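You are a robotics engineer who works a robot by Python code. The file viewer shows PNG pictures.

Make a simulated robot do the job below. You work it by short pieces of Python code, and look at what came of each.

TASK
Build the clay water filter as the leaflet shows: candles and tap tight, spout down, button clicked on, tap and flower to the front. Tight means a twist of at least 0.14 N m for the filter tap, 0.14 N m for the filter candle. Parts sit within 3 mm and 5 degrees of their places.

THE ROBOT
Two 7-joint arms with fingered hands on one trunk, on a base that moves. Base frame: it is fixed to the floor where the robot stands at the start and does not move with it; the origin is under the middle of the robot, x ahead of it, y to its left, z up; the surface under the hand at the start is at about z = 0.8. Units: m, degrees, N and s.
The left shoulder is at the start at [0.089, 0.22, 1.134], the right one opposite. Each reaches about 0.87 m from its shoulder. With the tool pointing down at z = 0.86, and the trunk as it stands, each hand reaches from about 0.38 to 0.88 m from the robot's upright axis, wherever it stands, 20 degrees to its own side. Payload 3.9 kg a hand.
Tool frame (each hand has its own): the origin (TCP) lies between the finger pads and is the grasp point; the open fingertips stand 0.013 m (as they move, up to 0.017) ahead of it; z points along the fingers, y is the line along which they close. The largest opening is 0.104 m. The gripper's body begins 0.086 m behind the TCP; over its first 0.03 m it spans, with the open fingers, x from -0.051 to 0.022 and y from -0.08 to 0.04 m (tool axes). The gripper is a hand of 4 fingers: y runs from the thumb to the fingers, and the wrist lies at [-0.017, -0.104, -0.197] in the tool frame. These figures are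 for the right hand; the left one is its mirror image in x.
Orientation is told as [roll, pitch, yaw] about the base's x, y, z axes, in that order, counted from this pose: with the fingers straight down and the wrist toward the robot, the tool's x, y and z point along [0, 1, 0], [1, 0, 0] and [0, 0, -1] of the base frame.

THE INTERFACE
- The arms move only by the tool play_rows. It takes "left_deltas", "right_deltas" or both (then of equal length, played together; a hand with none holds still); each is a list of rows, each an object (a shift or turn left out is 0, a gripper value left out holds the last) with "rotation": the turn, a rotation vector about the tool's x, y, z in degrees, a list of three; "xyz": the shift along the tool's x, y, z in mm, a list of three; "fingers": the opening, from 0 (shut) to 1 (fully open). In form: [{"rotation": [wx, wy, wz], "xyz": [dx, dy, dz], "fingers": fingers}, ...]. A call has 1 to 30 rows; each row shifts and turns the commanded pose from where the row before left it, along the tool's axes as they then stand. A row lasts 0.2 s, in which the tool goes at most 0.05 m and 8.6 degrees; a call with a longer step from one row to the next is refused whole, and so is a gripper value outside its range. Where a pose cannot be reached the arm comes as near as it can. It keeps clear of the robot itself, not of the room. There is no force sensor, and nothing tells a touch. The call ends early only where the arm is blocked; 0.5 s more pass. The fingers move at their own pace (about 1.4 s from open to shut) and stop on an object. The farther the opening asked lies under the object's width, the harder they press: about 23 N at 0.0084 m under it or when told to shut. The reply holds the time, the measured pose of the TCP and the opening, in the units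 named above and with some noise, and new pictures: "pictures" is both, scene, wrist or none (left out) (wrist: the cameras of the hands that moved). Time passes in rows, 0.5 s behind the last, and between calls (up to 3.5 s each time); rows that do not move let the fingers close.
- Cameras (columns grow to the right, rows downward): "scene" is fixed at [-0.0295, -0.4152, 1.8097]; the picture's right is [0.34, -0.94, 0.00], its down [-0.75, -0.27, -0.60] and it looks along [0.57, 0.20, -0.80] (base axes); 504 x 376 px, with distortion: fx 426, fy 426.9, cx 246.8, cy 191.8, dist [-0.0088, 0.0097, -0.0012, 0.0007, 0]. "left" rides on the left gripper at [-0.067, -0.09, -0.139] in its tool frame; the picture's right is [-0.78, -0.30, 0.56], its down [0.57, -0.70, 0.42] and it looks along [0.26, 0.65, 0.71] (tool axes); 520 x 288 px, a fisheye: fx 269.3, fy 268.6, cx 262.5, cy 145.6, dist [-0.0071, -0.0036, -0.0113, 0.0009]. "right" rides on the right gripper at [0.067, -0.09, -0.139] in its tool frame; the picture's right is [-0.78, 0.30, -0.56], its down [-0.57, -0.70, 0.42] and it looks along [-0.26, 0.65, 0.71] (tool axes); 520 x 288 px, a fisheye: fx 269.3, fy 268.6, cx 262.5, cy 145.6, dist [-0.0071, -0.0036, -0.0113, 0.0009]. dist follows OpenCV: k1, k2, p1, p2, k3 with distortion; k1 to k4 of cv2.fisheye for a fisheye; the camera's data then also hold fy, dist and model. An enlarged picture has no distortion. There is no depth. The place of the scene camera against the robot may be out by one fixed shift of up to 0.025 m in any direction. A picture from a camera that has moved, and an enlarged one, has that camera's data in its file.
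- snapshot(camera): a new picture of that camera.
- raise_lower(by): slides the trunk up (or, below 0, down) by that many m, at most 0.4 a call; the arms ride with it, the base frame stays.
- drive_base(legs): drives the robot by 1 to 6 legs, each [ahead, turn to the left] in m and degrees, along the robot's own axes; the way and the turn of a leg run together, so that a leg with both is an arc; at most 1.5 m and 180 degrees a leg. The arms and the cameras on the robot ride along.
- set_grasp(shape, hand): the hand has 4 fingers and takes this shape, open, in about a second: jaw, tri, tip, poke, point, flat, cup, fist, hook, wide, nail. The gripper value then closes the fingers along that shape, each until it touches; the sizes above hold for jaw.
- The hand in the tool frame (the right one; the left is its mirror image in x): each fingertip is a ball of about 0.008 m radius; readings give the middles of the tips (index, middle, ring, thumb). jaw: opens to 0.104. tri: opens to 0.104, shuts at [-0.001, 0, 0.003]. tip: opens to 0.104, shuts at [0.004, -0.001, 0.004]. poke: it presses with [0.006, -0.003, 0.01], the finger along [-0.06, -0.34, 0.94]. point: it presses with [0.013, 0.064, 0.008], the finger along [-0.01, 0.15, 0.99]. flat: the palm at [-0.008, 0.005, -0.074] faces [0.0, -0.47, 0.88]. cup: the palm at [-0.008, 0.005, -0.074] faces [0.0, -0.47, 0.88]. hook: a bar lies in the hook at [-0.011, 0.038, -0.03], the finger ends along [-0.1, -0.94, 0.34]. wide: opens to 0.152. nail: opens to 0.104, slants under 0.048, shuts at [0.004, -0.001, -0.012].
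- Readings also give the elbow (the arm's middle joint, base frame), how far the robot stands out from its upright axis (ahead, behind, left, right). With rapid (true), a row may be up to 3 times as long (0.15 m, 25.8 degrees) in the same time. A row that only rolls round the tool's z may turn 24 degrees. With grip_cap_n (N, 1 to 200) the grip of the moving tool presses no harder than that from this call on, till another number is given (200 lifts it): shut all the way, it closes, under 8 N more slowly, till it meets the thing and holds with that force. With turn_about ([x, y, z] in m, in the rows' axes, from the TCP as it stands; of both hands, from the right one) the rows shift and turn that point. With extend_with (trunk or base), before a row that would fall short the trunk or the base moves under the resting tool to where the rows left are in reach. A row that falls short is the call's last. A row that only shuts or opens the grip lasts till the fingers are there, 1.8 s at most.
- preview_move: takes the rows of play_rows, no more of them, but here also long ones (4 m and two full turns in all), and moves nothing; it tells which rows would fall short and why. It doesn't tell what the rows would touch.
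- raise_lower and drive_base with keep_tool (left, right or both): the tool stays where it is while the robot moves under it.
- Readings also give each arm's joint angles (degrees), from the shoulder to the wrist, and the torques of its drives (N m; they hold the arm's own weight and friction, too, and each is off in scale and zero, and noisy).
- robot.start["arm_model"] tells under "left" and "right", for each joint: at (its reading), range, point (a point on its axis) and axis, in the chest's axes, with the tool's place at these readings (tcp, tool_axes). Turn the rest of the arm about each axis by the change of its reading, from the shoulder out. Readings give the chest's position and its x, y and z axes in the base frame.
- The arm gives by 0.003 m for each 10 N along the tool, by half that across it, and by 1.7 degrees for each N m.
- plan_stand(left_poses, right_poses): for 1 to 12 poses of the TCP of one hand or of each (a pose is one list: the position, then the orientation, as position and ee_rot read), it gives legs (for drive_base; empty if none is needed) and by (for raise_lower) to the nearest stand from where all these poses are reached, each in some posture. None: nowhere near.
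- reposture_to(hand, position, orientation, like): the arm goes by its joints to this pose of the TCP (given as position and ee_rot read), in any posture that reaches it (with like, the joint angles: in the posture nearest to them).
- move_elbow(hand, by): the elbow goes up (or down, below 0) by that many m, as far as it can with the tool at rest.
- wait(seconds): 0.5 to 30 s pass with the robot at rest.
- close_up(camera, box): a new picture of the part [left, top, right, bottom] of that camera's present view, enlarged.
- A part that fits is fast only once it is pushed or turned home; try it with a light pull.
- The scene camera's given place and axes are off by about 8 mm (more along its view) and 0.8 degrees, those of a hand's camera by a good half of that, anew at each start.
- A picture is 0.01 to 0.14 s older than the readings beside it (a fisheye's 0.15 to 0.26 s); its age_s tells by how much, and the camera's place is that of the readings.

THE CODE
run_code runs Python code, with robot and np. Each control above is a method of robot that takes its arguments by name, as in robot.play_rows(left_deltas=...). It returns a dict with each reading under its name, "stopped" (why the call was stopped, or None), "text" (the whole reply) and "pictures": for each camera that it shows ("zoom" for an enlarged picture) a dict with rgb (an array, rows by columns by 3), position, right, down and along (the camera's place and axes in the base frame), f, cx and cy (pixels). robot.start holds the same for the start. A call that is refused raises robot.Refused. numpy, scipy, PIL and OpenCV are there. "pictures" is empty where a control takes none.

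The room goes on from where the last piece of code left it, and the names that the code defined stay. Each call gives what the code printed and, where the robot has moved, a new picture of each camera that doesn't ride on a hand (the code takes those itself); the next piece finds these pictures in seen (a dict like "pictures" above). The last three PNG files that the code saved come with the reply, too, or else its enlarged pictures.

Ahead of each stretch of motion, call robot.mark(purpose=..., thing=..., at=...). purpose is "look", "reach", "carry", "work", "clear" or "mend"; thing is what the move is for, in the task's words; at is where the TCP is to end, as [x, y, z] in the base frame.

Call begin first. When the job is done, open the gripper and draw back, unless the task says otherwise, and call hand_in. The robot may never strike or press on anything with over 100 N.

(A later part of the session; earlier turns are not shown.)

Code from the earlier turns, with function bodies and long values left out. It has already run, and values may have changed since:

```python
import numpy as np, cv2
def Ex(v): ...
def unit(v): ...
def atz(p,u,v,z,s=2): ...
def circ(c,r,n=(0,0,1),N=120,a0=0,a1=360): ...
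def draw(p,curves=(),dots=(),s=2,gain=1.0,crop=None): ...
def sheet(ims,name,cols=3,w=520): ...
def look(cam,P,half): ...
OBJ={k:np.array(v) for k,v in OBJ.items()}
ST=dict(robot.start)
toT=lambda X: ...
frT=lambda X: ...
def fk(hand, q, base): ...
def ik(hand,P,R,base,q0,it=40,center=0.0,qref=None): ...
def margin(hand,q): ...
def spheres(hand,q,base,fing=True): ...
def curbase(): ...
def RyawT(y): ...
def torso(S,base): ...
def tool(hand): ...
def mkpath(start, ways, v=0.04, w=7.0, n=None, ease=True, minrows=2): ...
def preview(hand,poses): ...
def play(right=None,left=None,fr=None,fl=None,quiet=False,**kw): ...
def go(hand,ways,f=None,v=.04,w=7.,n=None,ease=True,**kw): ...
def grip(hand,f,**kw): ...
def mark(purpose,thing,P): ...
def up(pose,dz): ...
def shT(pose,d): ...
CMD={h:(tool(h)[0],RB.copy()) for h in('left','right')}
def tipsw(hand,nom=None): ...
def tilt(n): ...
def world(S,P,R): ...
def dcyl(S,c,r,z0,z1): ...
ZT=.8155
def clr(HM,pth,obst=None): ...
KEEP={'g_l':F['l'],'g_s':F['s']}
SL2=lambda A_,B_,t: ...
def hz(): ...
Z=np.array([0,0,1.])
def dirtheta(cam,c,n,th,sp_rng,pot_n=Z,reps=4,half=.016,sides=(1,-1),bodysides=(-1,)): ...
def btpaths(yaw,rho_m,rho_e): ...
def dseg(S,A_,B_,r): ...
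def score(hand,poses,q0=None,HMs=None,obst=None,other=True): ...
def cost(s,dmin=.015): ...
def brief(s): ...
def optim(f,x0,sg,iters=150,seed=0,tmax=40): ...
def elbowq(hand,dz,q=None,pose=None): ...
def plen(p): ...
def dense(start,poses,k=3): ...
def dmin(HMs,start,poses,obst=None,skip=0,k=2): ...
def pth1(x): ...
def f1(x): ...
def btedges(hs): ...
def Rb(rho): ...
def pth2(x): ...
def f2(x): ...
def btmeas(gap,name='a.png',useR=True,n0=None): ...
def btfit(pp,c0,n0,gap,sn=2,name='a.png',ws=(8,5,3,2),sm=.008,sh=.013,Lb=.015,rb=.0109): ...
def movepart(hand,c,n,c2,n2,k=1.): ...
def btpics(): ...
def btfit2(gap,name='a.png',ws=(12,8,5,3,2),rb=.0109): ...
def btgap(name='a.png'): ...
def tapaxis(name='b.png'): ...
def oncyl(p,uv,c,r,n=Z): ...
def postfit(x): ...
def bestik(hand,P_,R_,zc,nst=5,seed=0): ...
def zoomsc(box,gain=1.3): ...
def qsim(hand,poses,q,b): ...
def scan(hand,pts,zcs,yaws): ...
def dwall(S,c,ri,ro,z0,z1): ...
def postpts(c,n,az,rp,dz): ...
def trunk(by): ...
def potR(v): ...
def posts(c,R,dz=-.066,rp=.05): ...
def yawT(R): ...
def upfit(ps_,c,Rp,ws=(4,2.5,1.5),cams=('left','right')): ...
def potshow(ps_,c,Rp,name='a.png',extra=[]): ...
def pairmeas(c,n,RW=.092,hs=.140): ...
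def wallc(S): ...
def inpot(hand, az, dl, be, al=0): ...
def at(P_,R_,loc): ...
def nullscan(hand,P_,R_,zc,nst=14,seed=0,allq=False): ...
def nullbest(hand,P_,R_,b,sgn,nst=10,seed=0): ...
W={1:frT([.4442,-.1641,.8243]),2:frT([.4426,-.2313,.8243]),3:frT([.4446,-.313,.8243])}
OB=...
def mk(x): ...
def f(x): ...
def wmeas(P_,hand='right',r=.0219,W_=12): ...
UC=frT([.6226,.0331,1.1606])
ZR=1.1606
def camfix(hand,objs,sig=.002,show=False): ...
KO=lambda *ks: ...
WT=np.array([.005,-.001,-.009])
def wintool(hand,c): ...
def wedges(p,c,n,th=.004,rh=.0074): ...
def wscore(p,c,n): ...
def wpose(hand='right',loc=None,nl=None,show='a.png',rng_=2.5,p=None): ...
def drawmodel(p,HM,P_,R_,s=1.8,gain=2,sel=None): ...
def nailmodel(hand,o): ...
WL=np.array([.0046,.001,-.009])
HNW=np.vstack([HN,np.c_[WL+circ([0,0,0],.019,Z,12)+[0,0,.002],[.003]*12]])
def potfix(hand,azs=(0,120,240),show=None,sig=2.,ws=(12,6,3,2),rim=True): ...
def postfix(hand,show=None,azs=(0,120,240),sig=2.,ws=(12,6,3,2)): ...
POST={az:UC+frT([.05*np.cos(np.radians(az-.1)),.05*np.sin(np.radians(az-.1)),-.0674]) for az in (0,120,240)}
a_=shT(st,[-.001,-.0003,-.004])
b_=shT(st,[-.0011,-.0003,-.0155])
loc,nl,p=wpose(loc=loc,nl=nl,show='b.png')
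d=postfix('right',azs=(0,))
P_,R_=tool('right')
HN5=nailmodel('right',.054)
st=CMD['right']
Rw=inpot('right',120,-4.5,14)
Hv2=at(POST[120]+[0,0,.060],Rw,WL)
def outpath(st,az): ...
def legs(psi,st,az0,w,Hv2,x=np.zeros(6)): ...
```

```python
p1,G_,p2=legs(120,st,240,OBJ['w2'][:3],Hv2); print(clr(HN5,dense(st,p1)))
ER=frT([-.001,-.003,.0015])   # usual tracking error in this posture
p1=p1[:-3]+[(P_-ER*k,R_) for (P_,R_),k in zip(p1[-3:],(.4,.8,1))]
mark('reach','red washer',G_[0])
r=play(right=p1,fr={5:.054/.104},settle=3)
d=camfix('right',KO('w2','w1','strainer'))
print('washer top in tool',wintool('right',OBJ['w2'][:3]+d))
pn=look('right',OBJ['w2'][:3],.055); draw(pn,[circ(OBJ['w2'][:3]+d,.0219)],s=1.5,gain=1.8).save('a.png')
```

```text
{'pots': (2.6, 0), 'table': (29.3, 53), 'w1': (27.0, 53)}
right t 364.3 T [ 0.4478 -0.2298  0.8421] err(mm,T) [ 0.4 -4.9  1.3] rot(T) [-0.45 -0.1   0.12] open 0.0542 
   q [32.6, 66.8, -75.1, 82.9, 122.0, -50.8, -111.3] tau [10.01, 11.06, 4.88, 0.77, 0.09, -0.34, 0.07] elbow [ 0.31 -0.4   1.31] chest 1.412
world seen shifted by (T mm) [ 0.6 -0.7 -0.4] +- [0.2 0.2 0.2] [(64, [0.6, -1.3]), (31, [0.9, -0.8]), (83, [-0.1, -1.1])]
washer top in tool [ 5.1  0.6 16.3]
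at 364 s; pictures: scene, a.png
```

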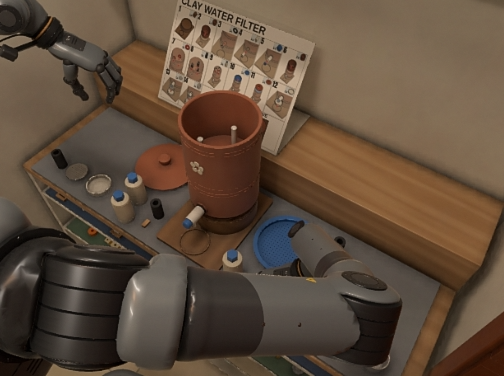

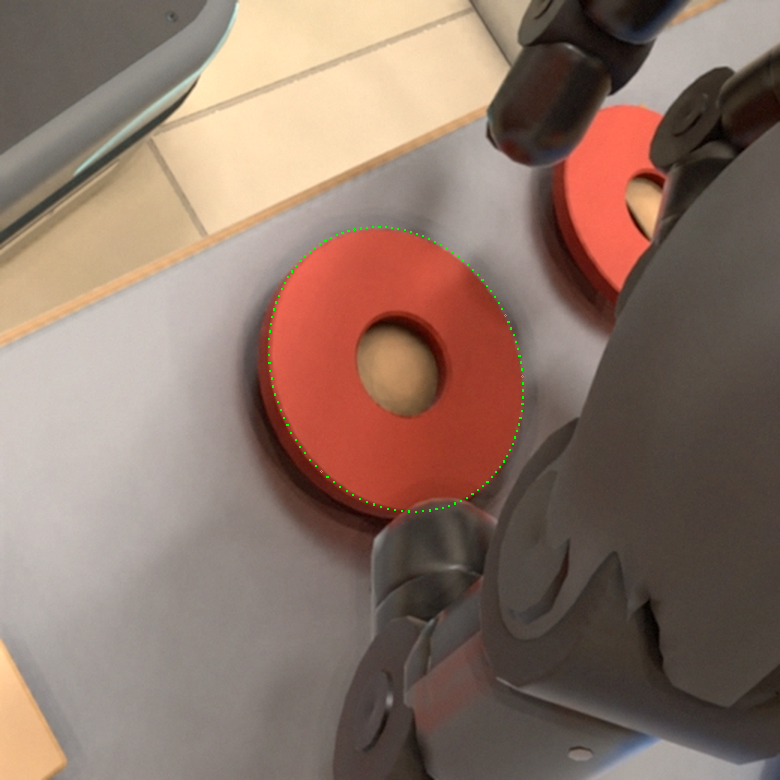

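```python
st=CMD['right']; r=go('right',(st[0]+st[1]@np.array([0,.0008,.0258]),st[1]),v=.012,settle=2)
d=camfix('right',KO('w2','w1','strainer')); wl=wintool('right',OBJ['w2'][:3]+d); print('washer top in tool',wl)
if abs(wl[2]+9.2)<1.3 and abs(wl[0]-5)<2.5 and abs(wl[1])<3:
    r=grip('right',0.)
    loc,nl,p=wpose(loc=np.array([.004,.001,-.008]))
```

```text
right t 365.8 T [ 0.4475 -0.2287  0.8162] err(mm,T) [ 0.4 -4.5  1.2] rot(T) [-0.29 -0.11  0.23] open 0.0542 
   q [31.2, 62.1, -74.4, 76.7, 121.5, -51.2, -113.8] tau [10.01, 9.92, 4.92, 0.42, 0.14, -0.44, 0.13] elbow [ 0.31 -0.39  1.29] chest 1.412
world seen shifted by (T mm) [ 0.8 -1.3 -1.2] +- [0.2 0.1 0.1] [(51, [1.2, -2.5]), (35, [1.1, -3.2]), (76, [-1.1, -1.9])]
washer top in tool [ 5.5 -1.4 -8.9]
right t 367.5 T [ 0.447  -0.2283  0.8169] err(mm,T) [ 0.  -4.1  2. ] rot(T) [-0.39  0.02  0.18] open 0.0364 
   q [31.2, 62.2, -74.4, 76.8, 121.5, -51.3, -113.8] tau [9.37, 9.0, 4.7, 0.21, 0.18, -0.5, 0.05] elbow [ 0.31 -0.39  1.29] chest 1.412
   tips [[0.0093, 0.0247, -0.0115], [-0.0113, -0.0044, -0.0526], [-0.0306, -0.0074, -0.0599], [-0.0003, -0.0279, -0.0127]]
washer in tool [ 4.8 -0.4 -7.2] n [ 0.015 -0.019 -1.   ] world [ 0.4431 -0.231   0.8241] [-0.18 -0.97] res 0.79
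at 368 s; pictures: scene, a.png
```

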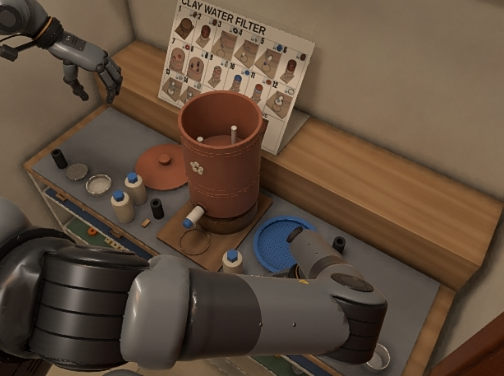

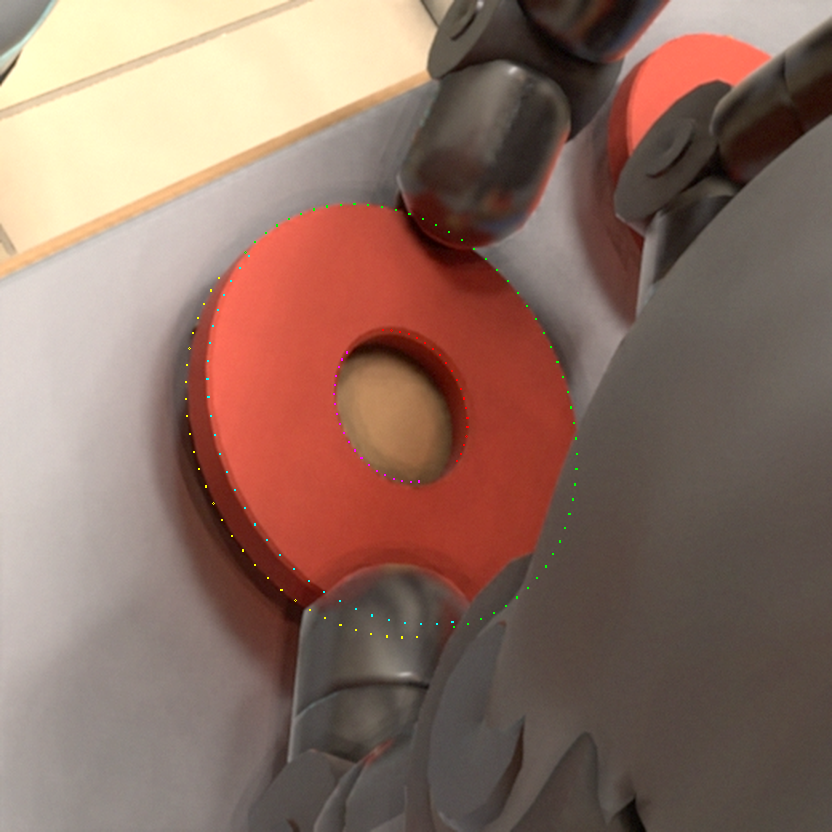

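```python
WL=np.array([.0044,0,-.008]); Rw=inpot('right',120,-4.5,13); Hv2=at(POST[120]+[0,0,.060],Rw,WL)
st=CMD['right']; s0=up(st,.013)
def mk(x):
    m2=frT([.53,-.11,1.16])+frT(x[:3])*.01
    return [up(st,.005),s0]+mkpath(s0,[(st[0]+frT([.015+x[3]*.01,.01+x[4]*.01,.12]),SL2(st[1],Rw,np.clip(.08+x[5]*.05,0,1))),(m2,SL2(st[1],Rw,np.clip(.6+x[6]*.05,0,1))),(Hv2[0]*.7+m2*.3+[0,0,.036],SL2(st[1],Rw,.9)),up(Hv2,.018),Hv2],v=.04,w=7.)
ob={k:v for k,v in OB.items() if k in('pots','cC','tap')}
def f(x):
    p=mk(x); s=score('right',p); return cost(s)+10*plen(p)+.3*max(35-s['q6'],0)+.5*max(s['dq']-14,0)+800*max(.015-dmin(HNW,st,p[:-3],ob,4),0)
x,cst=optim(f,np.zeros(7),np.array([2,2,1,2,2,1,1]),iters=60,tmax=20); pth=mk(x); s=score('right',pth); print(brief(s),clr(HNW,dense(st,pth)[6:]))
mark('carry','red washer',at(POST[120]-[0,0,.008],Rw,WL)[0])
r=play(right=pth,settle=3); print(ST['right_fingertips'])
loc,nl,p=wpose(loc=WL,show='b.png')
d=postfix('right',show='a.png')
P_,R_=tool('right'); print('washer - post',np.round(toT(P_+R_@loc-POST[120]-d)*1000,1))
```

```text
{'e': 0.0, 'm': 20.073, 'q6': 38.661, 'dq': 13.865, 'tot': 460.23, 'env': 0.072, 'torso': 0.203, 'oth': 0.147, 'd': 1, 'q': [59.0, 62.0, -72.0, 114.0, 47.0, -50.0, 71.0], 'n': 21} {'pots': (6.8, 56), 'table': (20.7, 0), 'w1': (20.2, 0)}
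right t 372.5 T [0.5982 0.0701 1.1457] err(mm,T) [-0.5 -4.1  1.3] rot(T) [-0.36 -0.15  0.06] open 0.0361 
   q [64.9, 64.2, -77.9, 114.9, 47.8, -47.5, 73.8] tau [13.96, 4.96, 9.05, -0.14, -1.15, 0.46, 0.02] elbow [ 0.38 -0.35  1.39] chest 1.4089
[[0.0093, 0.0247, -0.0115], [-0.0106, -0.0026, -0.0554], [-0.0305, -0.0044, -0.063], [-0.0003, -0.0279, -0.0127]]
washer in tool [ 4.9 -0.9 -7.4] n [-0.017  0.    -1.   ] world [0.5961 0.0726 1.154 ] [  5.99 -12.28] res 0.5
pot seen shifted by (T mm) [ 0.8 -0.6 -0.5] [(134, 0.08), (39, 0.25)]
washer - post [-2.4 -3.3 61.3]
at 373 s; pictures: scene, b.png, a.png
```

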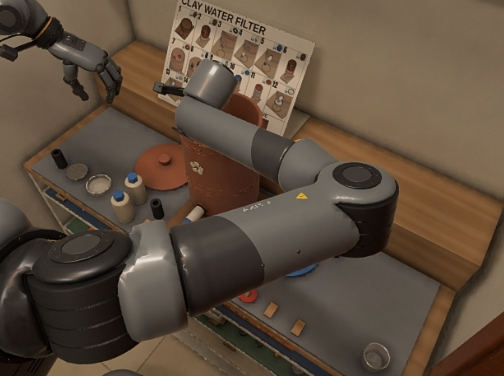

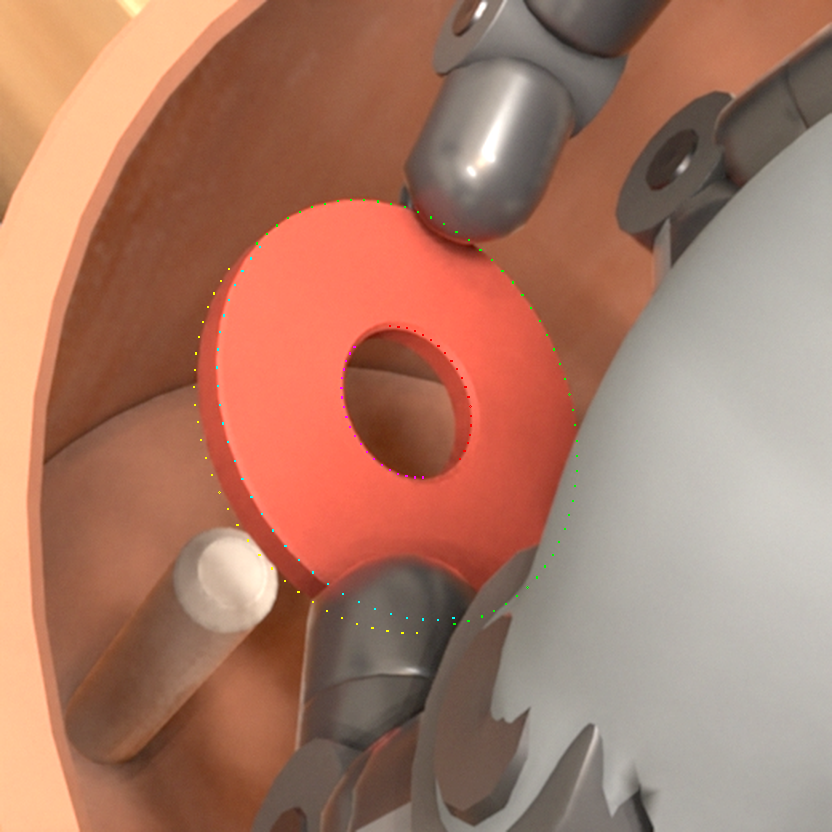

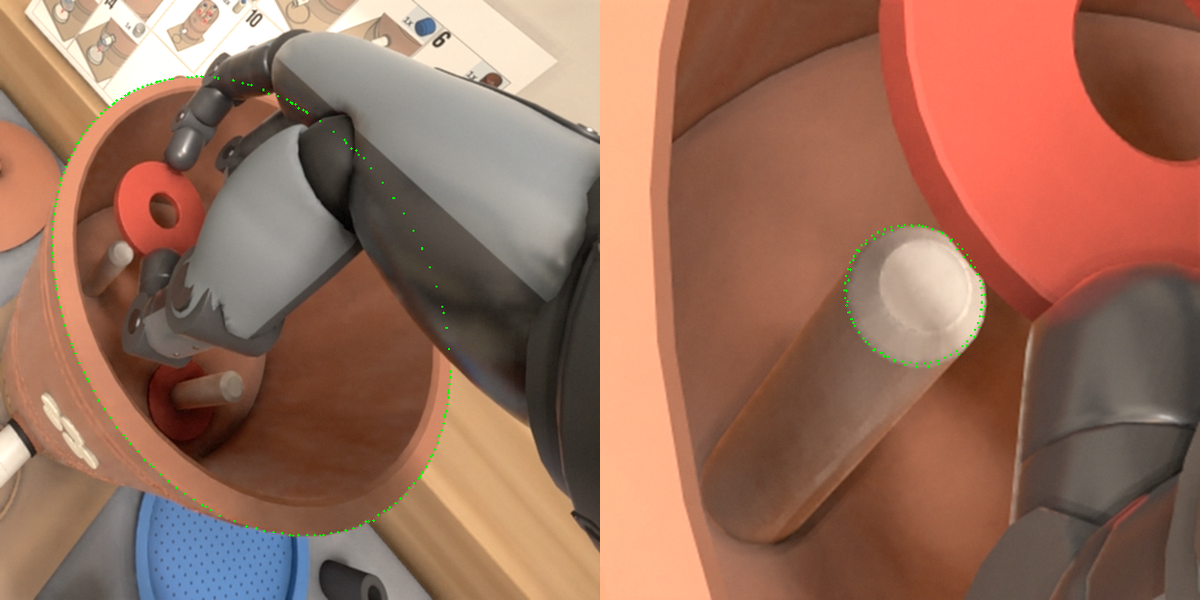

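```python
st=CMD['right']; a_=shT(st,[.0019,.0028,-.012]); b_=shT(st,[.0019,.0028,-.0535])
r=go('right',[a_,b_],v=.014,settle=3); print(ST['right_fingertips'])
loc,nl,p=wpose(loc=loc,nl=nl,show='b.png')
d=postfix('right',azs=(240,))
P_,R_=tool('right'); e=toT(P_+R_@loc-POST[120]-d)*1000; print('washer - post',np.round(e,1))
```

```text
right t 374.4 T [0.5993 0.0734 1.0919] err(mm,T) [-1.4 -3.6  0.9] rot(T) [-0.4  -0.11 -0.06] open 0.0361 
   q [60.2, 59.7, -80.4, 109.4, 40.4, -43.5, 75.9] tau [13.74, 4.85, 8.22, 0.84, -1.12, 0.38, 0.07] elbow [ 0.39 -0.33  1.37] chest 1.4109
[[0.0093, 0.0247, -0.0115], [-0.0106, -0.0026, -0.0554], [-0.0305, -0.0044, -0.063], [-0.0003, -0.0279, -0.0127]]
washer in tool [ 4.6 -0.8 -7.1] n [-0.028  0.    -1.   ] world [0.5973 0.0757 1.0998] [  6.28 -12.8 ] res 0.51
pot seen shifted by (T mm) [-1.  -0.1 -0.7] [(91, 0.17), (39, 0.05)]
washer - post [ 0.6 -0.7  7.2]
at 374 s; pictures: scene, b.png
```

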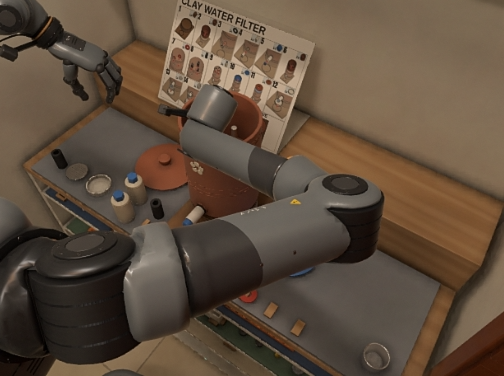

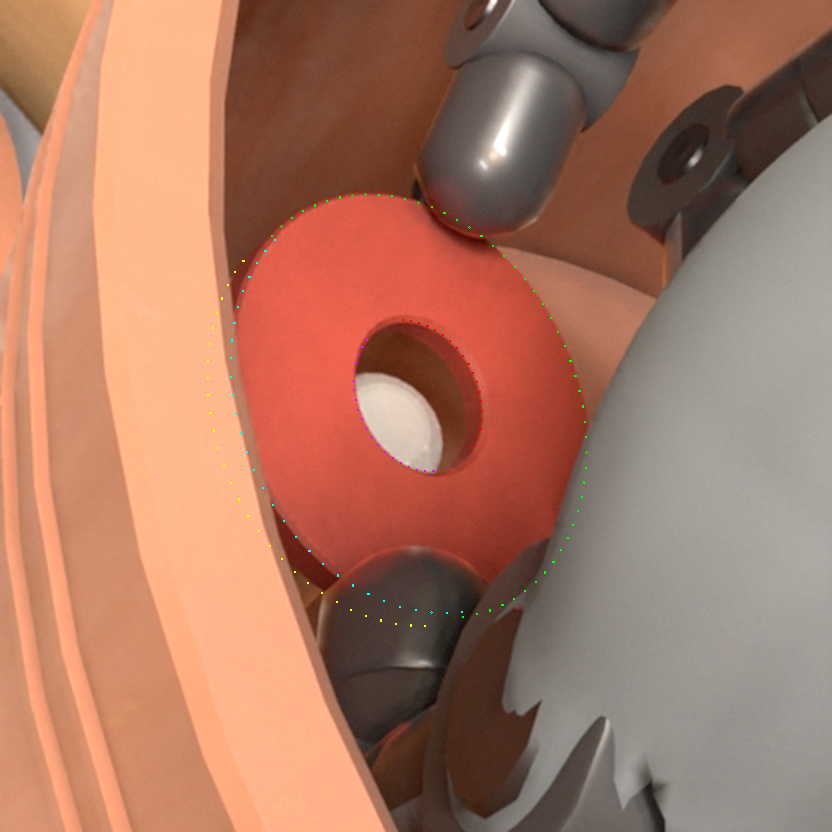

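```python
st=CMD['right']; a_=shT(st,[-.0003,.0004,-.004]); b_=shT(st,[-.0003,.0004,-.0142])
r=go('right',[a_,b_],v=.005,settle=2); print(ST['right_fingertips'])
draw(look('right',POST[120],.05),s=1.4,gain=2).save('a.png')
```

```text
right t 375.9 T [0.5988 0.0738 1.0774] err(mm,T) [-1.5 -3.6  0.7] rot(T) [-0.36 -0.09  0.15] open 0.0361 
   q [58.6, 58.4, -80.7, 107.8, 38.3, -42.6, 76.3] tau [14.4, 5.51, 8.74, 1.56, -1.05, 0.35, 0.07] elbow [ 0.38 -0.33  1.36] chest 1.4109
[[0.0093, 0.0247, -0.0115], [-0.0106, -0.0026, -0.0554], [-0.0305, -0.0044, -0.063], [-0.0003, -0.0279, -0.0127]]
at 376 s; pictures: scene, a.png
```

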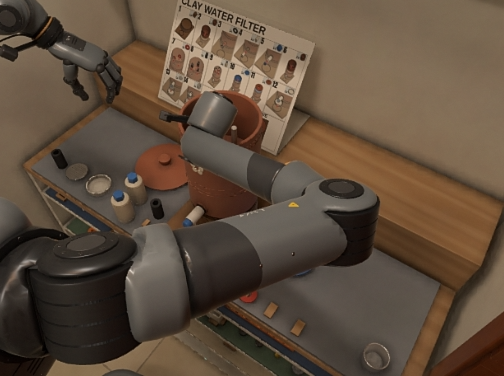

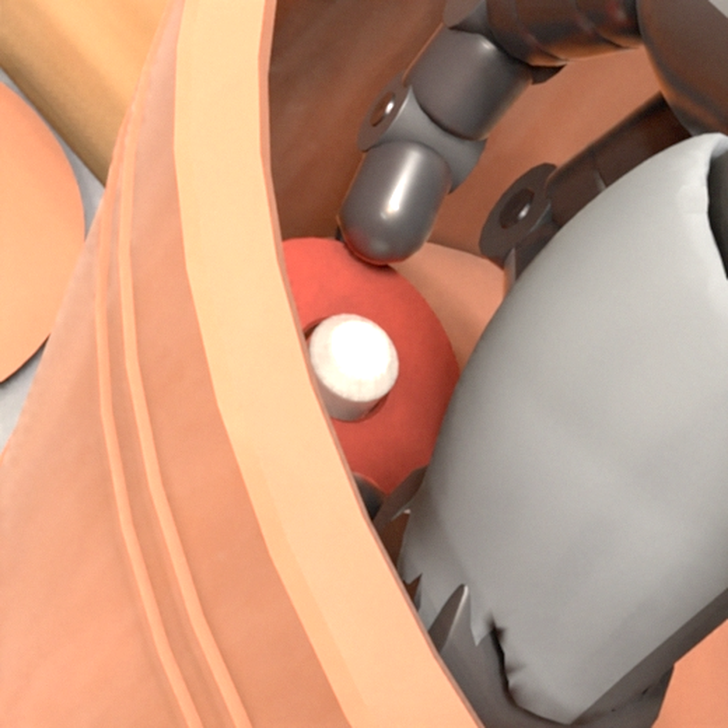

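```python
mark('clear','red washer',CMD['right'][0]+[0,0,.1])
r=grip('right',.0505/.104)
draw(look('right',POST[120],.05),s=1.2,gain=2).save('a.png')
def selfmotion(hand,P_,R_,q0,b,n=60,step=3):
    q0,e=ik(hand,P_,R_,b,np.array(q0,float)); out=[]
    if e>.001: print('no ik',e); return []
    for sg in (1,-1):
        q=q0.copy(); prev=None; L=[]
        for i in range(n):
            p,r,ps_,ax=fk(hand,q,b); J=np.vstack([np.cross(ax,p-ps_).T,ax.T]); nv=np.linalg.svd(J)[2][-1]
            nv=nv*sg*np.sign(nv[2]) if prev is None else nv*np.sign(nv@prev); prev=nv
            q,e=ik(hand,P_,R_,b,q+nv*step)
            if e>.001 or margin(hand,q)<2.5: break
            L.append(q)
        out=L[::-1]+[q0] if sg==1 else out+L
    return out
def showself(hand,pose,q0,b,k=5):
    for q in selfmotion(hand,*pose,q0,b)[::k]:
        S=spheres(hand,q,b); print('   ',np.round(q).astype(int),'m',round(margin(hand,q)),'elb',np.round(toT(fk(hand,q,b)[2][3]),2),'torso',round(torso(S,b),3),'pot',round(dcyl(S[:14],UC,.092,.8,ZR),3))
R0_=inpot('right',0,-4.5,11)
for zc in (1.41,1.48):
    bb=curbase().copy(); bb[3]=zc
    for dz in (-.008,.08):
        print(zc,dz); showself('right',at(POST[0]+[0,0,dz],R0_,WL),[57,-10,-11,26,-22,-101,140],bb,6); print(); showself('right',at(POST[0]+[0,0,dz],R0_,WL),[100,22,-109,56,105,-102,165],bb,6)
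```

```text
right t 377.2 T [0.5989 0.0738 1.0777] err(mm,T) [-1.4 -3.6  0.9] rot(T) [-0.36 -0.1   0.14] open 0.0512 
   q [58.6, 58.4, -80.7, 107.8, 38.3, -42.6, 76.3] tau [14.13, 6.18, 8.37, 1.42, -1.03, 0.34, 0.08] elbow [ 0.38 -0.33  1.36] chest 1.4109
   tips [[0.0103, 0.0317, -0.0103], [-0.0111, -0.0041, -0.0476], [-0.0298, -0.0066, -0.0561], [-0.0001, -0.0338, -0.0114]]
1.41 -0.008
    [  59  -20   22   35  -57 -102  129] m 3 elb [ 0.32 -0.01  1.28] torso 0.065 pot 0.024
    [  57  -17   10   36  -45 -105  130] m 6 elb [ 0.32 -0.02  1.27] torso 0.067 pot 0.024
    [  55  -13   -2   38  -33 -108  132] m 7 elb [ 0.33 -0.04  1.26] torso 0.069 pot 0.024
    [  55   -8  -14   40  -21 -111  135] m 4 elb [ 0.34 -0.05  1.26] torso 0.073 pot 0.025

    [  65   16  -65   55   43 -112  159] m 3 elb [ 0.4  -0.12  1.3 ] torso 0.122 pot 0.025
    [  70   19  -75   57   55 -109  163] m 6 elb [ 0.41 -0.13  1.33] torso 0.131 pot 0.025
    [  76   21  -86   59   67 -104  166] m 6 elb [ 0.42 -0.13  1.36] torso 0.137 pot 0.025
    [ 82  21 -97  60  78 -99 169] m 3 elb [ 0.42 -0.12  1.38] torso 0.138 pot 0.025
    [  89   20 -108   60   89  -93  169] m 3 elb [ 0.42 -0.11  1.41] torso 0.136 pot 0.025
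    [  95   17 -119   60  100  -87  169] m 3 elb [ 0.41 -0.09  1.43] torso 0.131 pot 0.025
    [ 100   13 -129   59  111  -82  167] m 5 elb [ 0.4  -0.07  1.45] torso 0.123 pot 0.025
    [ 104    7 -140   57  123  -77  164] m 7 elb [ 0.39 -0.04  1.46] torso 0.115 pot 0.025
1.41 0.08
    [  62  -21   21   44  -58 -111  120] m 2 elb [ 0.32 -0.    1.29] torso 0.069 pot 0.113

    [  83   27  -83   68   72 -112  167] m 3 elb [ 0.43 -0.15  1.4 ] torso 0.148 pot 0.113
    [  90   28  -94   68   82 -106  169] m 3 elb [ 0.43 -0.14  1.44] torso 0.147 pot 0.113
    [  97   27 -105   68   93  -99  169] m 3 elb [ 0.42 -0.13  1.47] torso 0.141 pot 0.113
    [ 104   24 -116   68  103  -93  168] m 4 elb [ 0.41 -0.11  1.49] torso 0.131 pot 0.113
    [ 110   20 -126   67  114  -87  166] m 6 elb [ 0.4  -0.08  1.51] torso 0.12 pot 0.113
    [ 114   14 -137   65  125  -81  162] m 10 elb [ 0.39 -0.06  1.52] torso 0.109 pot 0.113
1.48 -0.008
    [  71  -20   86   15 -112  -85  139] m 3 elb [ 0.34 -0.01  1.37] torso 0.08 pot 0.024
    [  69  -20   73   14 -100  -87  139] m 3 elb [ 0.34 -0.02  1.37] torso 0.08 pot 0.024
    [ 67 -19  59  14 -87 -88 139] m 4 elb [ 0.34 -0.02  1.37] torso 0.08 pot 0.024
    [ 65 -18  46  14 -75 -89 139] m 5 elb [ 0.34 -0.02  1.37] torso 0.079 pot 0.024
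    [ 64 -17  33  15 -63 -91 139] m 6 elb [ 0.34 -0.02  1.36] torso 0.079 pot 0.024
    [ 62 -16  20  16 -51 -93 140] m 7 elb [ 0.34 -0.02  1.36] torso 0.078 pot 0.024
    [ 61 -14   8  18 -39 -94 140] m 9 elb [ 0.34 -0.03  1.35] torso 0.076 pot 0.024
    [ 59 -12  -5  20 -27 -96 141] m 11 elb [ 0.34 -0.03  1.35] torso 0.076 pot 0.024
    [ 58  -9 -18  23 -15 -98 143] m 14 elb [ 0.34 -0.04  1.34] torso 0.076 pot 0.024
    [  57   -6  -30   27   -3 -100  145] m 15 elb [ 0.34 -0.05  1.34] torso 0.078 pot 0.025
    [  58   -2  -41   30   10 -102  148] m 13 elb [ 0.35 -0.06  1.34] torso 0.083 pot 0.025
    [  59    2  -52   34   22 -103  151] m 12 elb [ 0.36 -0.08  1.34] torso 0.089 pot 0.025
    [  61    6  -63   38   35 -102  155] m 13 elb [ 0.37 -0.09  1.35] torso 0.098 pot 0.025
    [  65    9  -74   41   47 -101  159] m 13 elb [ 0.38 -0.09  1.36] torso 0.107 pot 0.025
    [ 69  11 -85  43  59 -98 162] m 10 elb [ 0.39 -0.1   1.38] torso 0.115 pot 0.025
    [ 74  12 -96  45  72 -94 165] m 7 elb [ 0.4  -0.09  1.4 ] torso 0.12 pot 0.025
    [  79   11 -108   46   84  -90  166] m 6 elb [ 0.4  -0.08  1.42] torso 0.121 pot 0.025
    [  84    9 -119   46   96  -85  166] m 6 elb [ 0.4  -0.07  1.44] torso 0.12 pot 0.025

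    [ 58  -9 -19  24 -14 -99 143] m 14 elb [ 0.34 -0.04  1.34] torso 0.076 pot 0.025
    [  57   -6  -31   27   -1 -100  145] m 15 elb [ 0.34 -0.05  1.34] torso 0.078 pot 0.025
    [  58   -2  -42   31   11 -102  148] m 13 elb [ 0.35 -0.06  1.34] torso 0.083 pot 0.025
    [  59    2  -53   35   23 -103  152] m 12 elb [ 0.36 -0.08  1.34] torso 0.09 pot 0.025
    [  62    6  -64   38   36 -102  155] m 13 elb [ 0.37 -0.09  1.35] torso 0.099 pot 0.025
    [  65    9  -75   41   48 -101  159] m 13 elb [ 0.38 -0.1   1.36] torso 0.108 pot 0.025
    [ 70  11 -86  44  61 -98 163] m 9 elb [ 0.39 -0.1   1.38] torso 0.115 pot 0.025
    [ 75  12 -97  45  73 -94 165] m 7 elb [ 0.4  -0.09  1.4 ] torso 0.12 pot 0.025
    [  80   11 -109   46   85  -89  166] m 6 elb [ 0.4  -0.08  1.42] torso 0.121 pot 0.025
    [  85    9 -120   45   97  -84  166] m 6 elb [ 0.4  -0.07  1.44] torso 0.12 pot 0.025
    [  89    5 -131   44  109  -80  165] m 7 elb [ 0.39 -0.05  1.45] torso 0.116 pot 0.025
    [  91    1 -142   43  121  -76  162] m 5 elb [ 0.38 -0.03  1.45] torso 0.11 pot 0.025
1.48 0.08
    [  59  -20   21   38  -56 -104  127] m 3 elb [ 0.32 -0.01  1.35] torso 0.065 pot 0.113
    [  57  -16    8   39  -45 -107  129] m 7 elb [ 0.32 -0.02  1.34] torso 0.067 pot 0.113
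    [  55  -12   -3   41  -33 -111  131] m 4 elb [ 0.33 -0.04  1.33] torso 0.07 pot 0.113

    [  93   21 -111   62   93  -92  169] m 3 elb [ 0.42 -0.11  1.5 ] torso 0.136 pot 0.113
    [  99   17 -122   62  104  -86  168] m 4 elb [ 0.41 -0.09  1.52] torso 0.129 pot 0.113
    [ 103   13 -132   60  116  -81  166] m 6 elb [ 0.4  -0.06  1.54] torso 0.12 pot 0.113
    [ 107    7 -142   59  128  -76  162] m 5 elb [ 0.39 -0.04  1.54] torso 0.112 pot 0.113
at 377 s; pictures: scene, a.png
```

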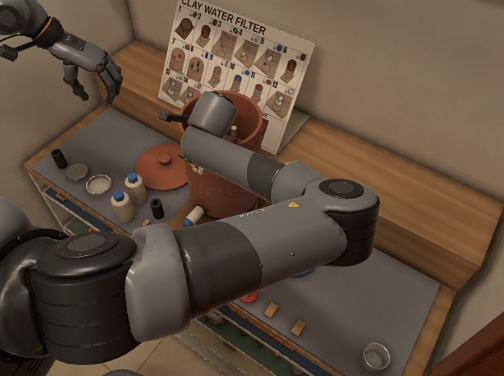

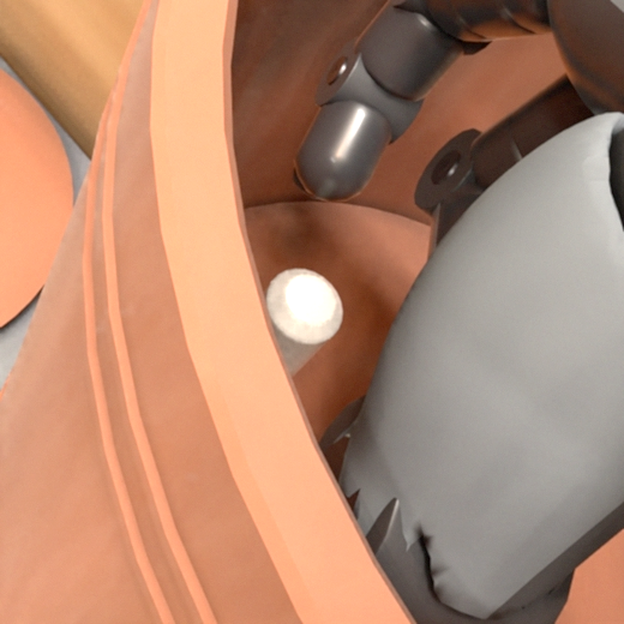

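```python
del OB['w1']
DZ=.065; bb=curbase()+[0,0,0,DZ]; st=up(CMD['right'],DZ); q0=np.array(ST['right_joint angles'])
Rg=RyawT(-52); G_=at(OBJ['w1'][:3],Rg,WT)
p1=mkpath(st,[(st[0]+frT([0,-.01,.03]),st[1]),(frT([.53,-.09,1.16]),SL2(st[1],Rg,.55)),(G_[0]+frT([.01,-.015,.14]),SL2(st[1],Rg,.95)),up(G_,.025)],v=.04,w=7)
def qs2(hand,poses,q,b,center=.02):
    s=qsim(hand,poses,q,b); return s
s=qsim('right',p1+[G_],q0,bb); print(np.round(s['Q'][::2]).astype(int),s['m'],s['e'],clr(HN5,dense(st,p1+[G_])))
showself('right',G_,s['q'],bb,5)
R0_=inpot('right',0,-4.5,11); Rm=RyawT(-65)
a1=at(UC+frT([.005,0,-.005]),RyawT(-70),WL); a2=at(UC+frT([.03,0,-.045]),inpot('right',0,5,6),WL); a3=at(POST[0]+[0,0,.012],R0_,WL)
p2=mkpath(G_,[(G_[0]+frT([.01,-.01,.14]),Rg),(frT([.53,-.11,1.16]),RyawT(-50)),(frT([.6,-.01,1.185]),RyawT(-58)),a1,a2,a3],v=.04,w=7)
for qq in (s['q'],np.array([-3,26,-50,74,-20,-70,124.])):
    s2=qsim('right',p2,ik('right',*G_,bb,qq)[0],bb); print(np.round(s2['Q'][::2]).astype(int),s2['m'],s2['e'],s2['torso'])
print(clr(HNW,dense(G_,p2)[9:]))
```

```text
[[ 59  58 -81 108  38 -43  76]
 [ 60  62 -79 112  41 -46  77]
 [ 56  67 -77 120  34 -56  91]
 [ 51  74 -76 128  30 -66 103]
 [ 47  79 -76 135  28 -76 115]
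 [ 40  80 -79 136  22 -81 125]
 [ 31  74 -83 129  13 -83 136]
 [ 25  63 -84 115  11 -85 144]
 [ 22  52 -85  99   8 -81 147]
 [ 20  44 -84  87   6 -78 148]] 7.588732532890361 2.6053448987193364e-08 {'pots': (5.6, 0), 'cC': (17.0, 55), 'table': (4.3, 56)}
    [-12 -20  10  67 -69 -45  94] m 3 elb [ 0.08 -0.11  1.2 ] torso -0.055 pot 0.15
    [-13 -13   0  67 -62 -50  97] m 10 elb [ 0.08 -0.14  1.19] torso -0.038 pot 0.15
    [-13  -6  -9  68 -54 -55 101] m 17 elb [ 0.08 -0.17  1.19] torso -0.008 pot 0.15
    [-13   1 -18  69 -47 -60 105] m 24 elb [ 0.09 -0.2   1.19] torso 0.014 pot 0.15
    [-11   8 -26  70 -39 -64 110] m 31 elb [ 0.1  -0.23  1.19] torso 0.031 pot 0.15
    [ -8  15 -35  72 -32 -67 115] m 38 elb [ 0.12 -0.26  1.19] torso 0.047 pot 0.149
    [ -5  21 -43  73 -24 -70 121] m 44 elb [ 0.14 -0.28  1.2 ] torso 0.063 pot 0.148
    [ -1  27 -52  75 -17 -72 127] m 43 elb [ 0.16 -0.3   1.21] torso 0.077 pot 0.147
    [  4  32 -61  76 -10 -74 133] m 39 elb [ 0.19 -0.32  1.22] torso 0.087 pot 0.146
    [ 10  36 -71  78  -4 -75 139] m 33 elb [ 0.22 -0.32  1.23] torso 0.097 pot 0.146
    [ 16  39 -80  80   3 -75 146] m 26 elb [ 0.25 -0.33  1.25] torso 0.103 pot 0.145
    [ 23  41 -90  81   9 -74 152] m 20 elb [ 0.28 -0.33  1.26] torso 0.107 pot 0.144
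    [  31   42 -100   82   14  -73  158] m 14 elb [ 0.3  -0.32  1.28] torso 0.108 pot 0.144
    [  38   41 -110   83   20  -71  164] m 8 elb [ 0.33 -0.3   1.29] torso 0.11 pot 0.144
[[  19   40  -84   80    5  -75  148]
 [  17   47  -80   92    5  -80  145]
 [  16   56  -74  109    7  -88  141]
 [  18   62  -68  122   13  -97  136]
 [  23   63  -60  129   22 -106  131]
 [  32   58  -56  127   29 -113  127]
 [  56   54  -71  116   46 -111  138]
 [  67   40  -76   96   54 -111  143]
 [  68   27  -78   75   55 -108  151]
 [  67   20  -78   60   55 -105  159]
 [  68   14  -78   49   54 -103  162]] 2.42268438760388 3.698495647092263e-07 0.10596127548721473
[[  -2   25  -49   74  -20  -72  125]
 [  -6   29  -46   86  -19  -77  120]
 [  -9   32  -41  103  -17  -87  112]
 [  -9   33  -37  115  -15  -97  105]
 [   0   30  -33  121  -12 -110   97]
 [   6    7  -22  114  -30 -112   75]
 [  18   -8  -15   98  -42 -111   73]
 [  33  -13  -11   77  -42 -112   86]
 [  42  -15   -6   55  -40 -108  107]
 [  50  -14   -1   40  -37 -104  126]
 [  57  -13    0   28  -34 -100  137]] 3.027592282575341 1.2766253291497629e-07 -0.0036090780757095237
{'pots': (1.6, 50)}
at 377 s; pictures: none, as the robot has not moved
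```

```python
WL=np.array([.0044,0,-.008])
base_w=[(OBJ['w1'][:3]+frT([.01,-.01,.14]),RyawT(-50)),(frT([.53,-.11,1.16]),RyawT(-45)),(frT([.6,-.01,1.19]),RyawT(-52)),(UC+frT([.012,0,-.005]),RyawT(-68)),(UC+frT([.035,0,-.04]),inpot('right',0,8,6))]
s0=up(G_,.013)
def mk(x):
    ws=[at(P_+frT(x[6*i:6*i+3])*(.01 if i<3 else .003),R_@Ex(np.radians(x[6*i+3:6*i+6])),WL) for i,(P_,R_) in enumerate(base_w)]
    return mkpath(s0,ws+[a3],v=.04,w=7)
qA=ik('right',*G_,bb,np.array([10,36,-71,78,-4,-75,139.]))[0]; qB=ik('right',*G_,bb,np.array([23,41,-90,81,9,-74,152.]))[0]
OB['posts']=lambda S:min(dcyl(S,POST[a],.007,1.,POST[a][2]) for a in POST)
ob={k:v for k,v in OB.items() if k in('pots','cC','posts')}
def f(x,full=False):
    p=mk(x); c=0
    s=qsim('right',p,qA if not full else qB,bb); mm=np.array([margin('right',q) for q in s['Q']])
    c+=3000*max(s['e']-.0005,0)+1.*max(14-mm.min(),0)+.1*np.maximum(18-mm,0).sum()+s['tot']/100+500*max(.04-s['torso'],0)
    dd=np.array([min(g(world(HNW,*q)) for g in ob.values()) for q in dense(s0,p,2)]); need=np.interp(np.arange(len(dd))[::-1],[0,3,8,12],[.002,.004,.010,.016])
    c+=600*np.maximum(need-dd,0).max()+10*plen(p)+.25*len(p)+.01*np.abs(x).sum()
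    return c
x0=np.zeros(30); x0[[9,15,21]]=[-15,-15,-10]; xa=x0.copy(); x0[[9,15,21]]*=-1; print(f(xa),f(x0)); x0=xa if f(xa)<f(x0) else x0
x,cst=optim(f,x0,np.array([1.5,1.5,1,5,5,5]*5),iters=300,tmax=80); XW1=x; p2=mk(x)
for qq in (qA,qB):
    s2=qsim('right',p2,qq,bb); print(cst,np.round(s2['Q'][::2]).astype(int),s2['m'],s2['e'],s2['torso'])
print(clr(HNW,dense(s0,p2)[3:]),len(p2)); print(np.round([np.r_[toT(P_),tilt(-R_[:,2]),yawT(R_[:,[1,0,2]])] for P_,R_ in p2],3))
```

```text
57.80886387091481 47.23629506967385
29.905338160376175 [[  10   36  -71   78   -4  -75  139]
 [   5   42  -67   94   -6  -83  139]
 [   0   46  -62  111   -9  -92  138]
 [   1   53  -53  123    3  -93  127]
 [   9   55  -42  124   21  -94  114]
 [  22   52  -39  119   33 -103  110]
 [  68   56  -77  109   64 -104  133]
 [  69   44  -79   97   58  -99  143]
 [  68   36  -81   87   54  -97  152]
 [  69   25  -82   70   55 -101  159]
 [  69   17  -82   53   57 -102  163]] 8.82668972348273 3.732225463782524e-07 0.05631256729588776
29.905338160376175 [[  23   41  -90   81    9  -74  152]
 [  20   48  -86   97    5  -83  152]
 [  17   55  -81  114    3  -92  153]
 [  19   64  -72  126   13  -89  142]
 [  26   69  -62  127   32  -85  129]
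 [  37   67  -57  122   46  -93  121]
 [  67   56  -76  108   64 -104  132]
 [  69   44  -79   97   58  -99  143]
 [  68   35  -81   87   53  -97  152]
 [  68   25  -82   70   55 -101  159]
 [  69   17  -81   53   57 -102  163]] 8.966590562210655 3.7276148694202473e-07 0.06447056292051001
{'pots': (1.6, 59), 'cC': (24.7, 0), 'posts': (10.5, 59)} 21
[[  0.433  -0.165   0.844  -0.48   -0.43  -52.31 ]
 [  0.421  -0.157   0.873  -1.52   -1.33  -52.98 ]
 [  0.411  -0.149   0.91   -2.92   -2.52  -53.87 ]
 [  0.408  -0.145   0.946  -4.17   -3.75  -54.6  ]
 [  0.417  -0.144   0.98   -1.64   -5.99  -52.04 ]
 [  0.439  -0.14    1.013   1.     -8.13  -49.5  ]
 [  0.467  -0.136   1.045   3.75  -10.16  -46.97 ]
 [  0.499  -0.13    1.075   6.61  -12.1   -44.43 ]
 [  0.527  -0.124   1.104   9.58  -13.94  -41.86 ]
 [  0.549  -0.112   1.135  10.06  -11.    -45.4  ]
 [  0.567  -0.087   1.168  10.12   -6.65  -50.49 ]
 [  0.583  -0.057   1.187  10.55   -2.33  -55.27 ]
 [  0.6    -0.022   1.184   6.97   -4.15  -57.59 ]
 [  0.615   0.02    1.167   1.54   -8.26  -58.92 ]
 [  0.628   0.041   1.149  -3.89  -11.86  -60.48 ]
 [  0.638   0.043   1.135  -5.89   -9.31  -67.08 ]
 [  0.646   0.044   1.121  -7.57   -6.53  -73.64 ]
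 [  0.653   0.043   1.111  -8.93   -3.66  -80.22 ]
 [  0.661   0.04    1.103 -10.04   -1.57  -87.01 ]
 [  0.667   0.036   1.098 -10.7     0.08  -92.12 ]
 [  0.67    0.033   1.097 -10.97    0.87  -94.5  ]]
at 377 s; pictures: none, as the robot has not moved
```

```python
r=trunk(DZ); st=CMD['right']
ob2={k:v for k,v in OB.items() if k in('pots','cC','strainer')}
def mk1(x):
    return mkpath(st,[(st[0]+frT([.005,-.015,.032]),SL2(st[1],Rg,.03)),(frT([.57,-.10,1.16])+frT(x[:3])*.01,Ex(np.radians(x[6:9]))@SL2(st[1],Rg,.4)),(G_[0]+frT([.04,-.03,.14])+frT(x[3:6])*.01,Ex(np.radians(x[9:12]))@SL2(st[1],Rg,.85)),up(G_,.05),up(G_,.025)],v=.04,w=7)
def f(x):
    p=mk1(x); s=score('right',p); return cost(s)+10*plen(p)+.5*max(18-s['m'],0)+800*max(.014-dmin(HN5,st,p,ob2,3),0)+.01*np.abs(x).sum()
x,cst=optim(f,np.zeros(12),np.array([1.5]*6+[5]*6),iters=80,tmax=25); p1=mk1(x); s=score('right',p1); print(brief(s),clr(HN5,dense(st,p1)))
r=preview('right',p1)
```

```text
dz 0.06459999999999999
left t 378.6 T [0.4994 0.2703 1.2556] err(mm,T) [-0.6  0.3  0.6] rot(T) [-0.12 -0.03 -0.44] open 0.0387 
   q [76.5, 77.0, -77.9, 114.0, 109.0, -44.5, -24.3] tau [16.89, 6.59, 9.36, -0.47, -0.27, 0.49, 0.09] elbow [0.14 0.51 1.53] chest 1.4755
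right t 378.6 T [0.6001 0.0746 1.1416] err(mm,T) [-0.2 -2.8 -0.1] rot(T) [-0.37 -0.03  0.08] open 0.0512 
   q [59.0, 58.6, -81.0, 107.9, 38.4, -42.5, 76.6] tau [14.53, 6.24, 8.6, 1.24, -0.93, 0.26, 0.05] elbow [ 0.39 -0.33  1.42] chest 1.4755
{'e': 0.0, 'm': 19.408, 'q6': 51.166, 'dq': 7.694, 'tot': 330.592, 'env': 0.094, 'torso': 0.108, 'oth': 0.152, 'd': 1, 'q': [25.0, 45.0, -91.0, 88.0, 10.0, -77.0, 152.0], 'n': 17} {'pots': (5.8, 0), 'cC': (19.1, 50), 'table': (29.3, 50)}
preview: every row is in reach
right
at 379 s; pictures: scene
```

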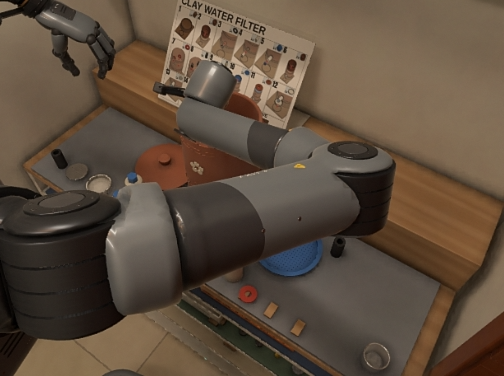

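```python
FL=ZR-.137
pa=look('right',UC-[0,0,.11],.10); KEEP['in1']=pa
im0=draw(pa,[circ([*POST[a][:2],FL+.004],.022,Z,50) for a in (120,240)],s=1.5,gain=2)
ER=frT([-.0005,-.003,.001])
p1=p1[:-3]+[(P_-ER*k,R_) for (P_,R_),k in zip(p1[-3:],(.4,.8,1))]
mark('reach','red washer',G_[0])
r=play(right=p1,fr={5:.054/.104},settle=3)
d=camfix('right',KO('w1','strainer'))
print('washer top in tool',wintool('right',OBJ['w1'][:3]+d))
pn=look('right',OBJ['w1'][:3],.055); sheet([im0,draw(pn,[circ(OBJ['w1'][:3]+d,.0219)],s=1.5,gain=1.8)],'a.png',2,780)
```

```text
right t 382.6 T [ 0.44   -0.1696  0.8434] err(mm,T) [-1.3 -4.7  2.1] rot(T) [-0.28  0.01  0.22] open 0.0538 
   q [29.9, 45.5, -97.6, 88.5, 13.3, -76.4, 156.1] tau [8.07, 5.02, 3.68, 2.13, -0.83, -0.71, 0.1] elbow [ 0.3  -0.33  1.28] chest 1.4773
world seen shifted by (T mm) [-0.9  0.7  0.1] +- [0.2 0.2 0.3] [(85, [-0.9, 0.2]), (100, [-0.9, 0.9])]
washer top in tool [ 6.4 -2.9 16.9]
at 383 s; pictures: scene, a.png
```

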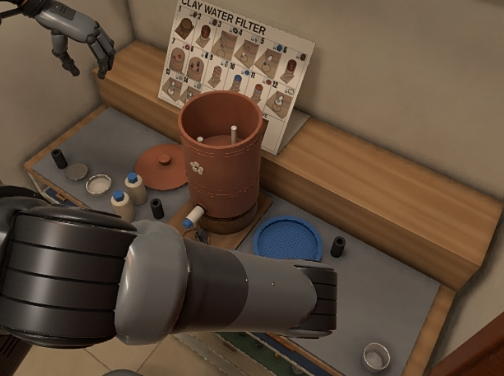

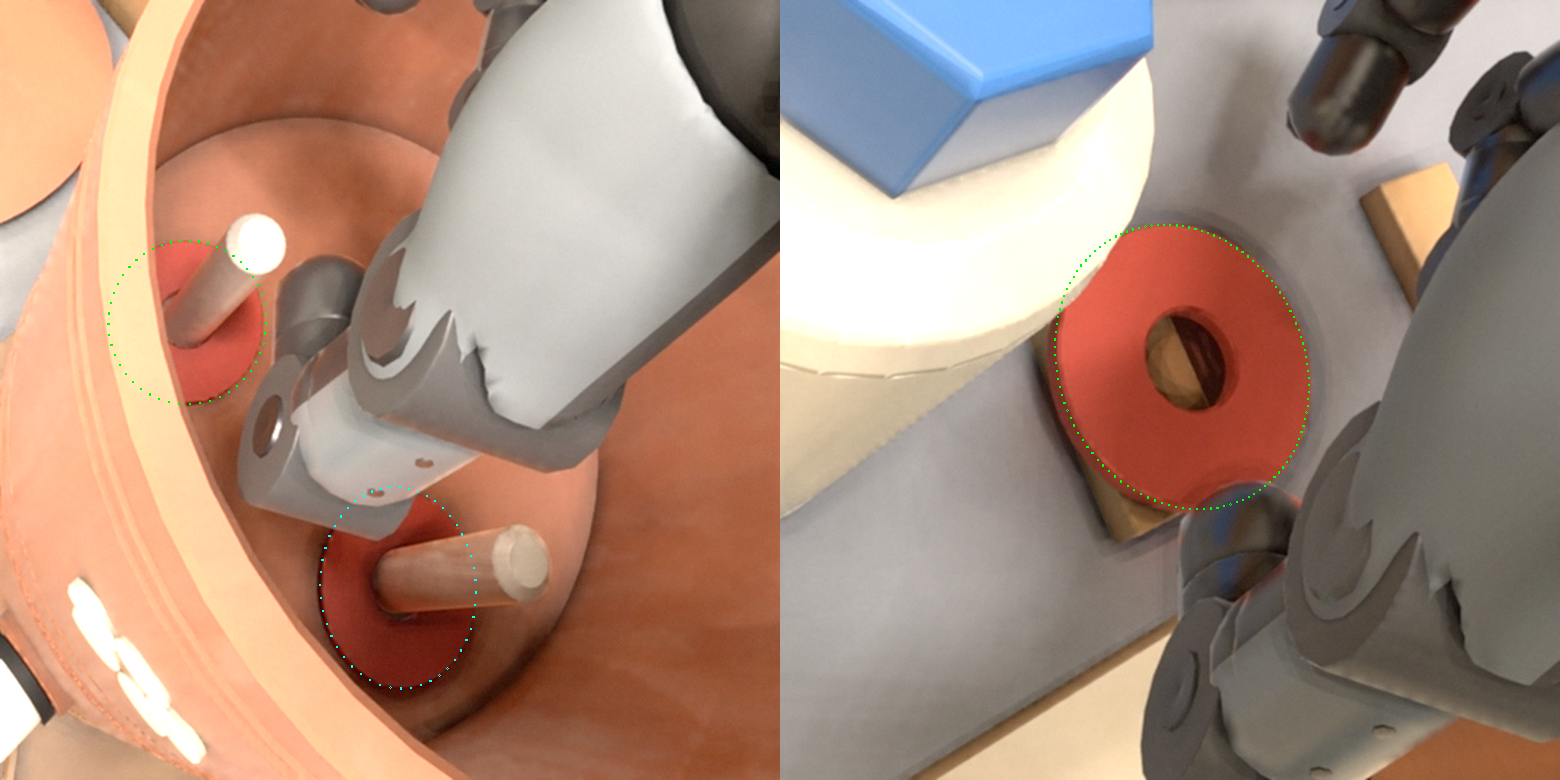

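```python
pn2=look('right',OBJ['w1'][:3]+frT([-.012,.005,-.005]),.03)
wc=OBJ['w1'][:3]+d
for nm,(u,v),z in [('corner bottom',(1117-780,542),ZT),('edge bottom',(1040-780,385),ZT),('top edge in hole',(1170-780,320),.8223),('top edge in hole',(1203-780,402),.8223),('w2 stick',(1362-780,200),.8223),('w2 stick',(1447-780,163),.8223)]:
    print(nm,np.round(toT(atz(pn,u,v,z,1.5)-wc)*1000,1))
draw(pn2,s=1.6,gain=2.2).save('a.png')
P_,R_=tool('right'); print(np.round(toT(tipsw('right')[[0,3]]-wc)*1000,1))
```

```text
corner bottom [-19.3  16.9 -10.9]
edge bottom [  6.   18.6 -10.9]
top edge in hole [ 7.2 -2.4 -4.1]
top edge in hole [-6.5 -1.9 -4.1]
w2 stick [ 14.7 -51.7  -4.1]
w2 stick [ 15.9 -77.6  -4.1]
[[ 24.8 -25.6  24.6]
 [-26.3  21.5  25.3]]
at 383 s; pictures: a.png
```

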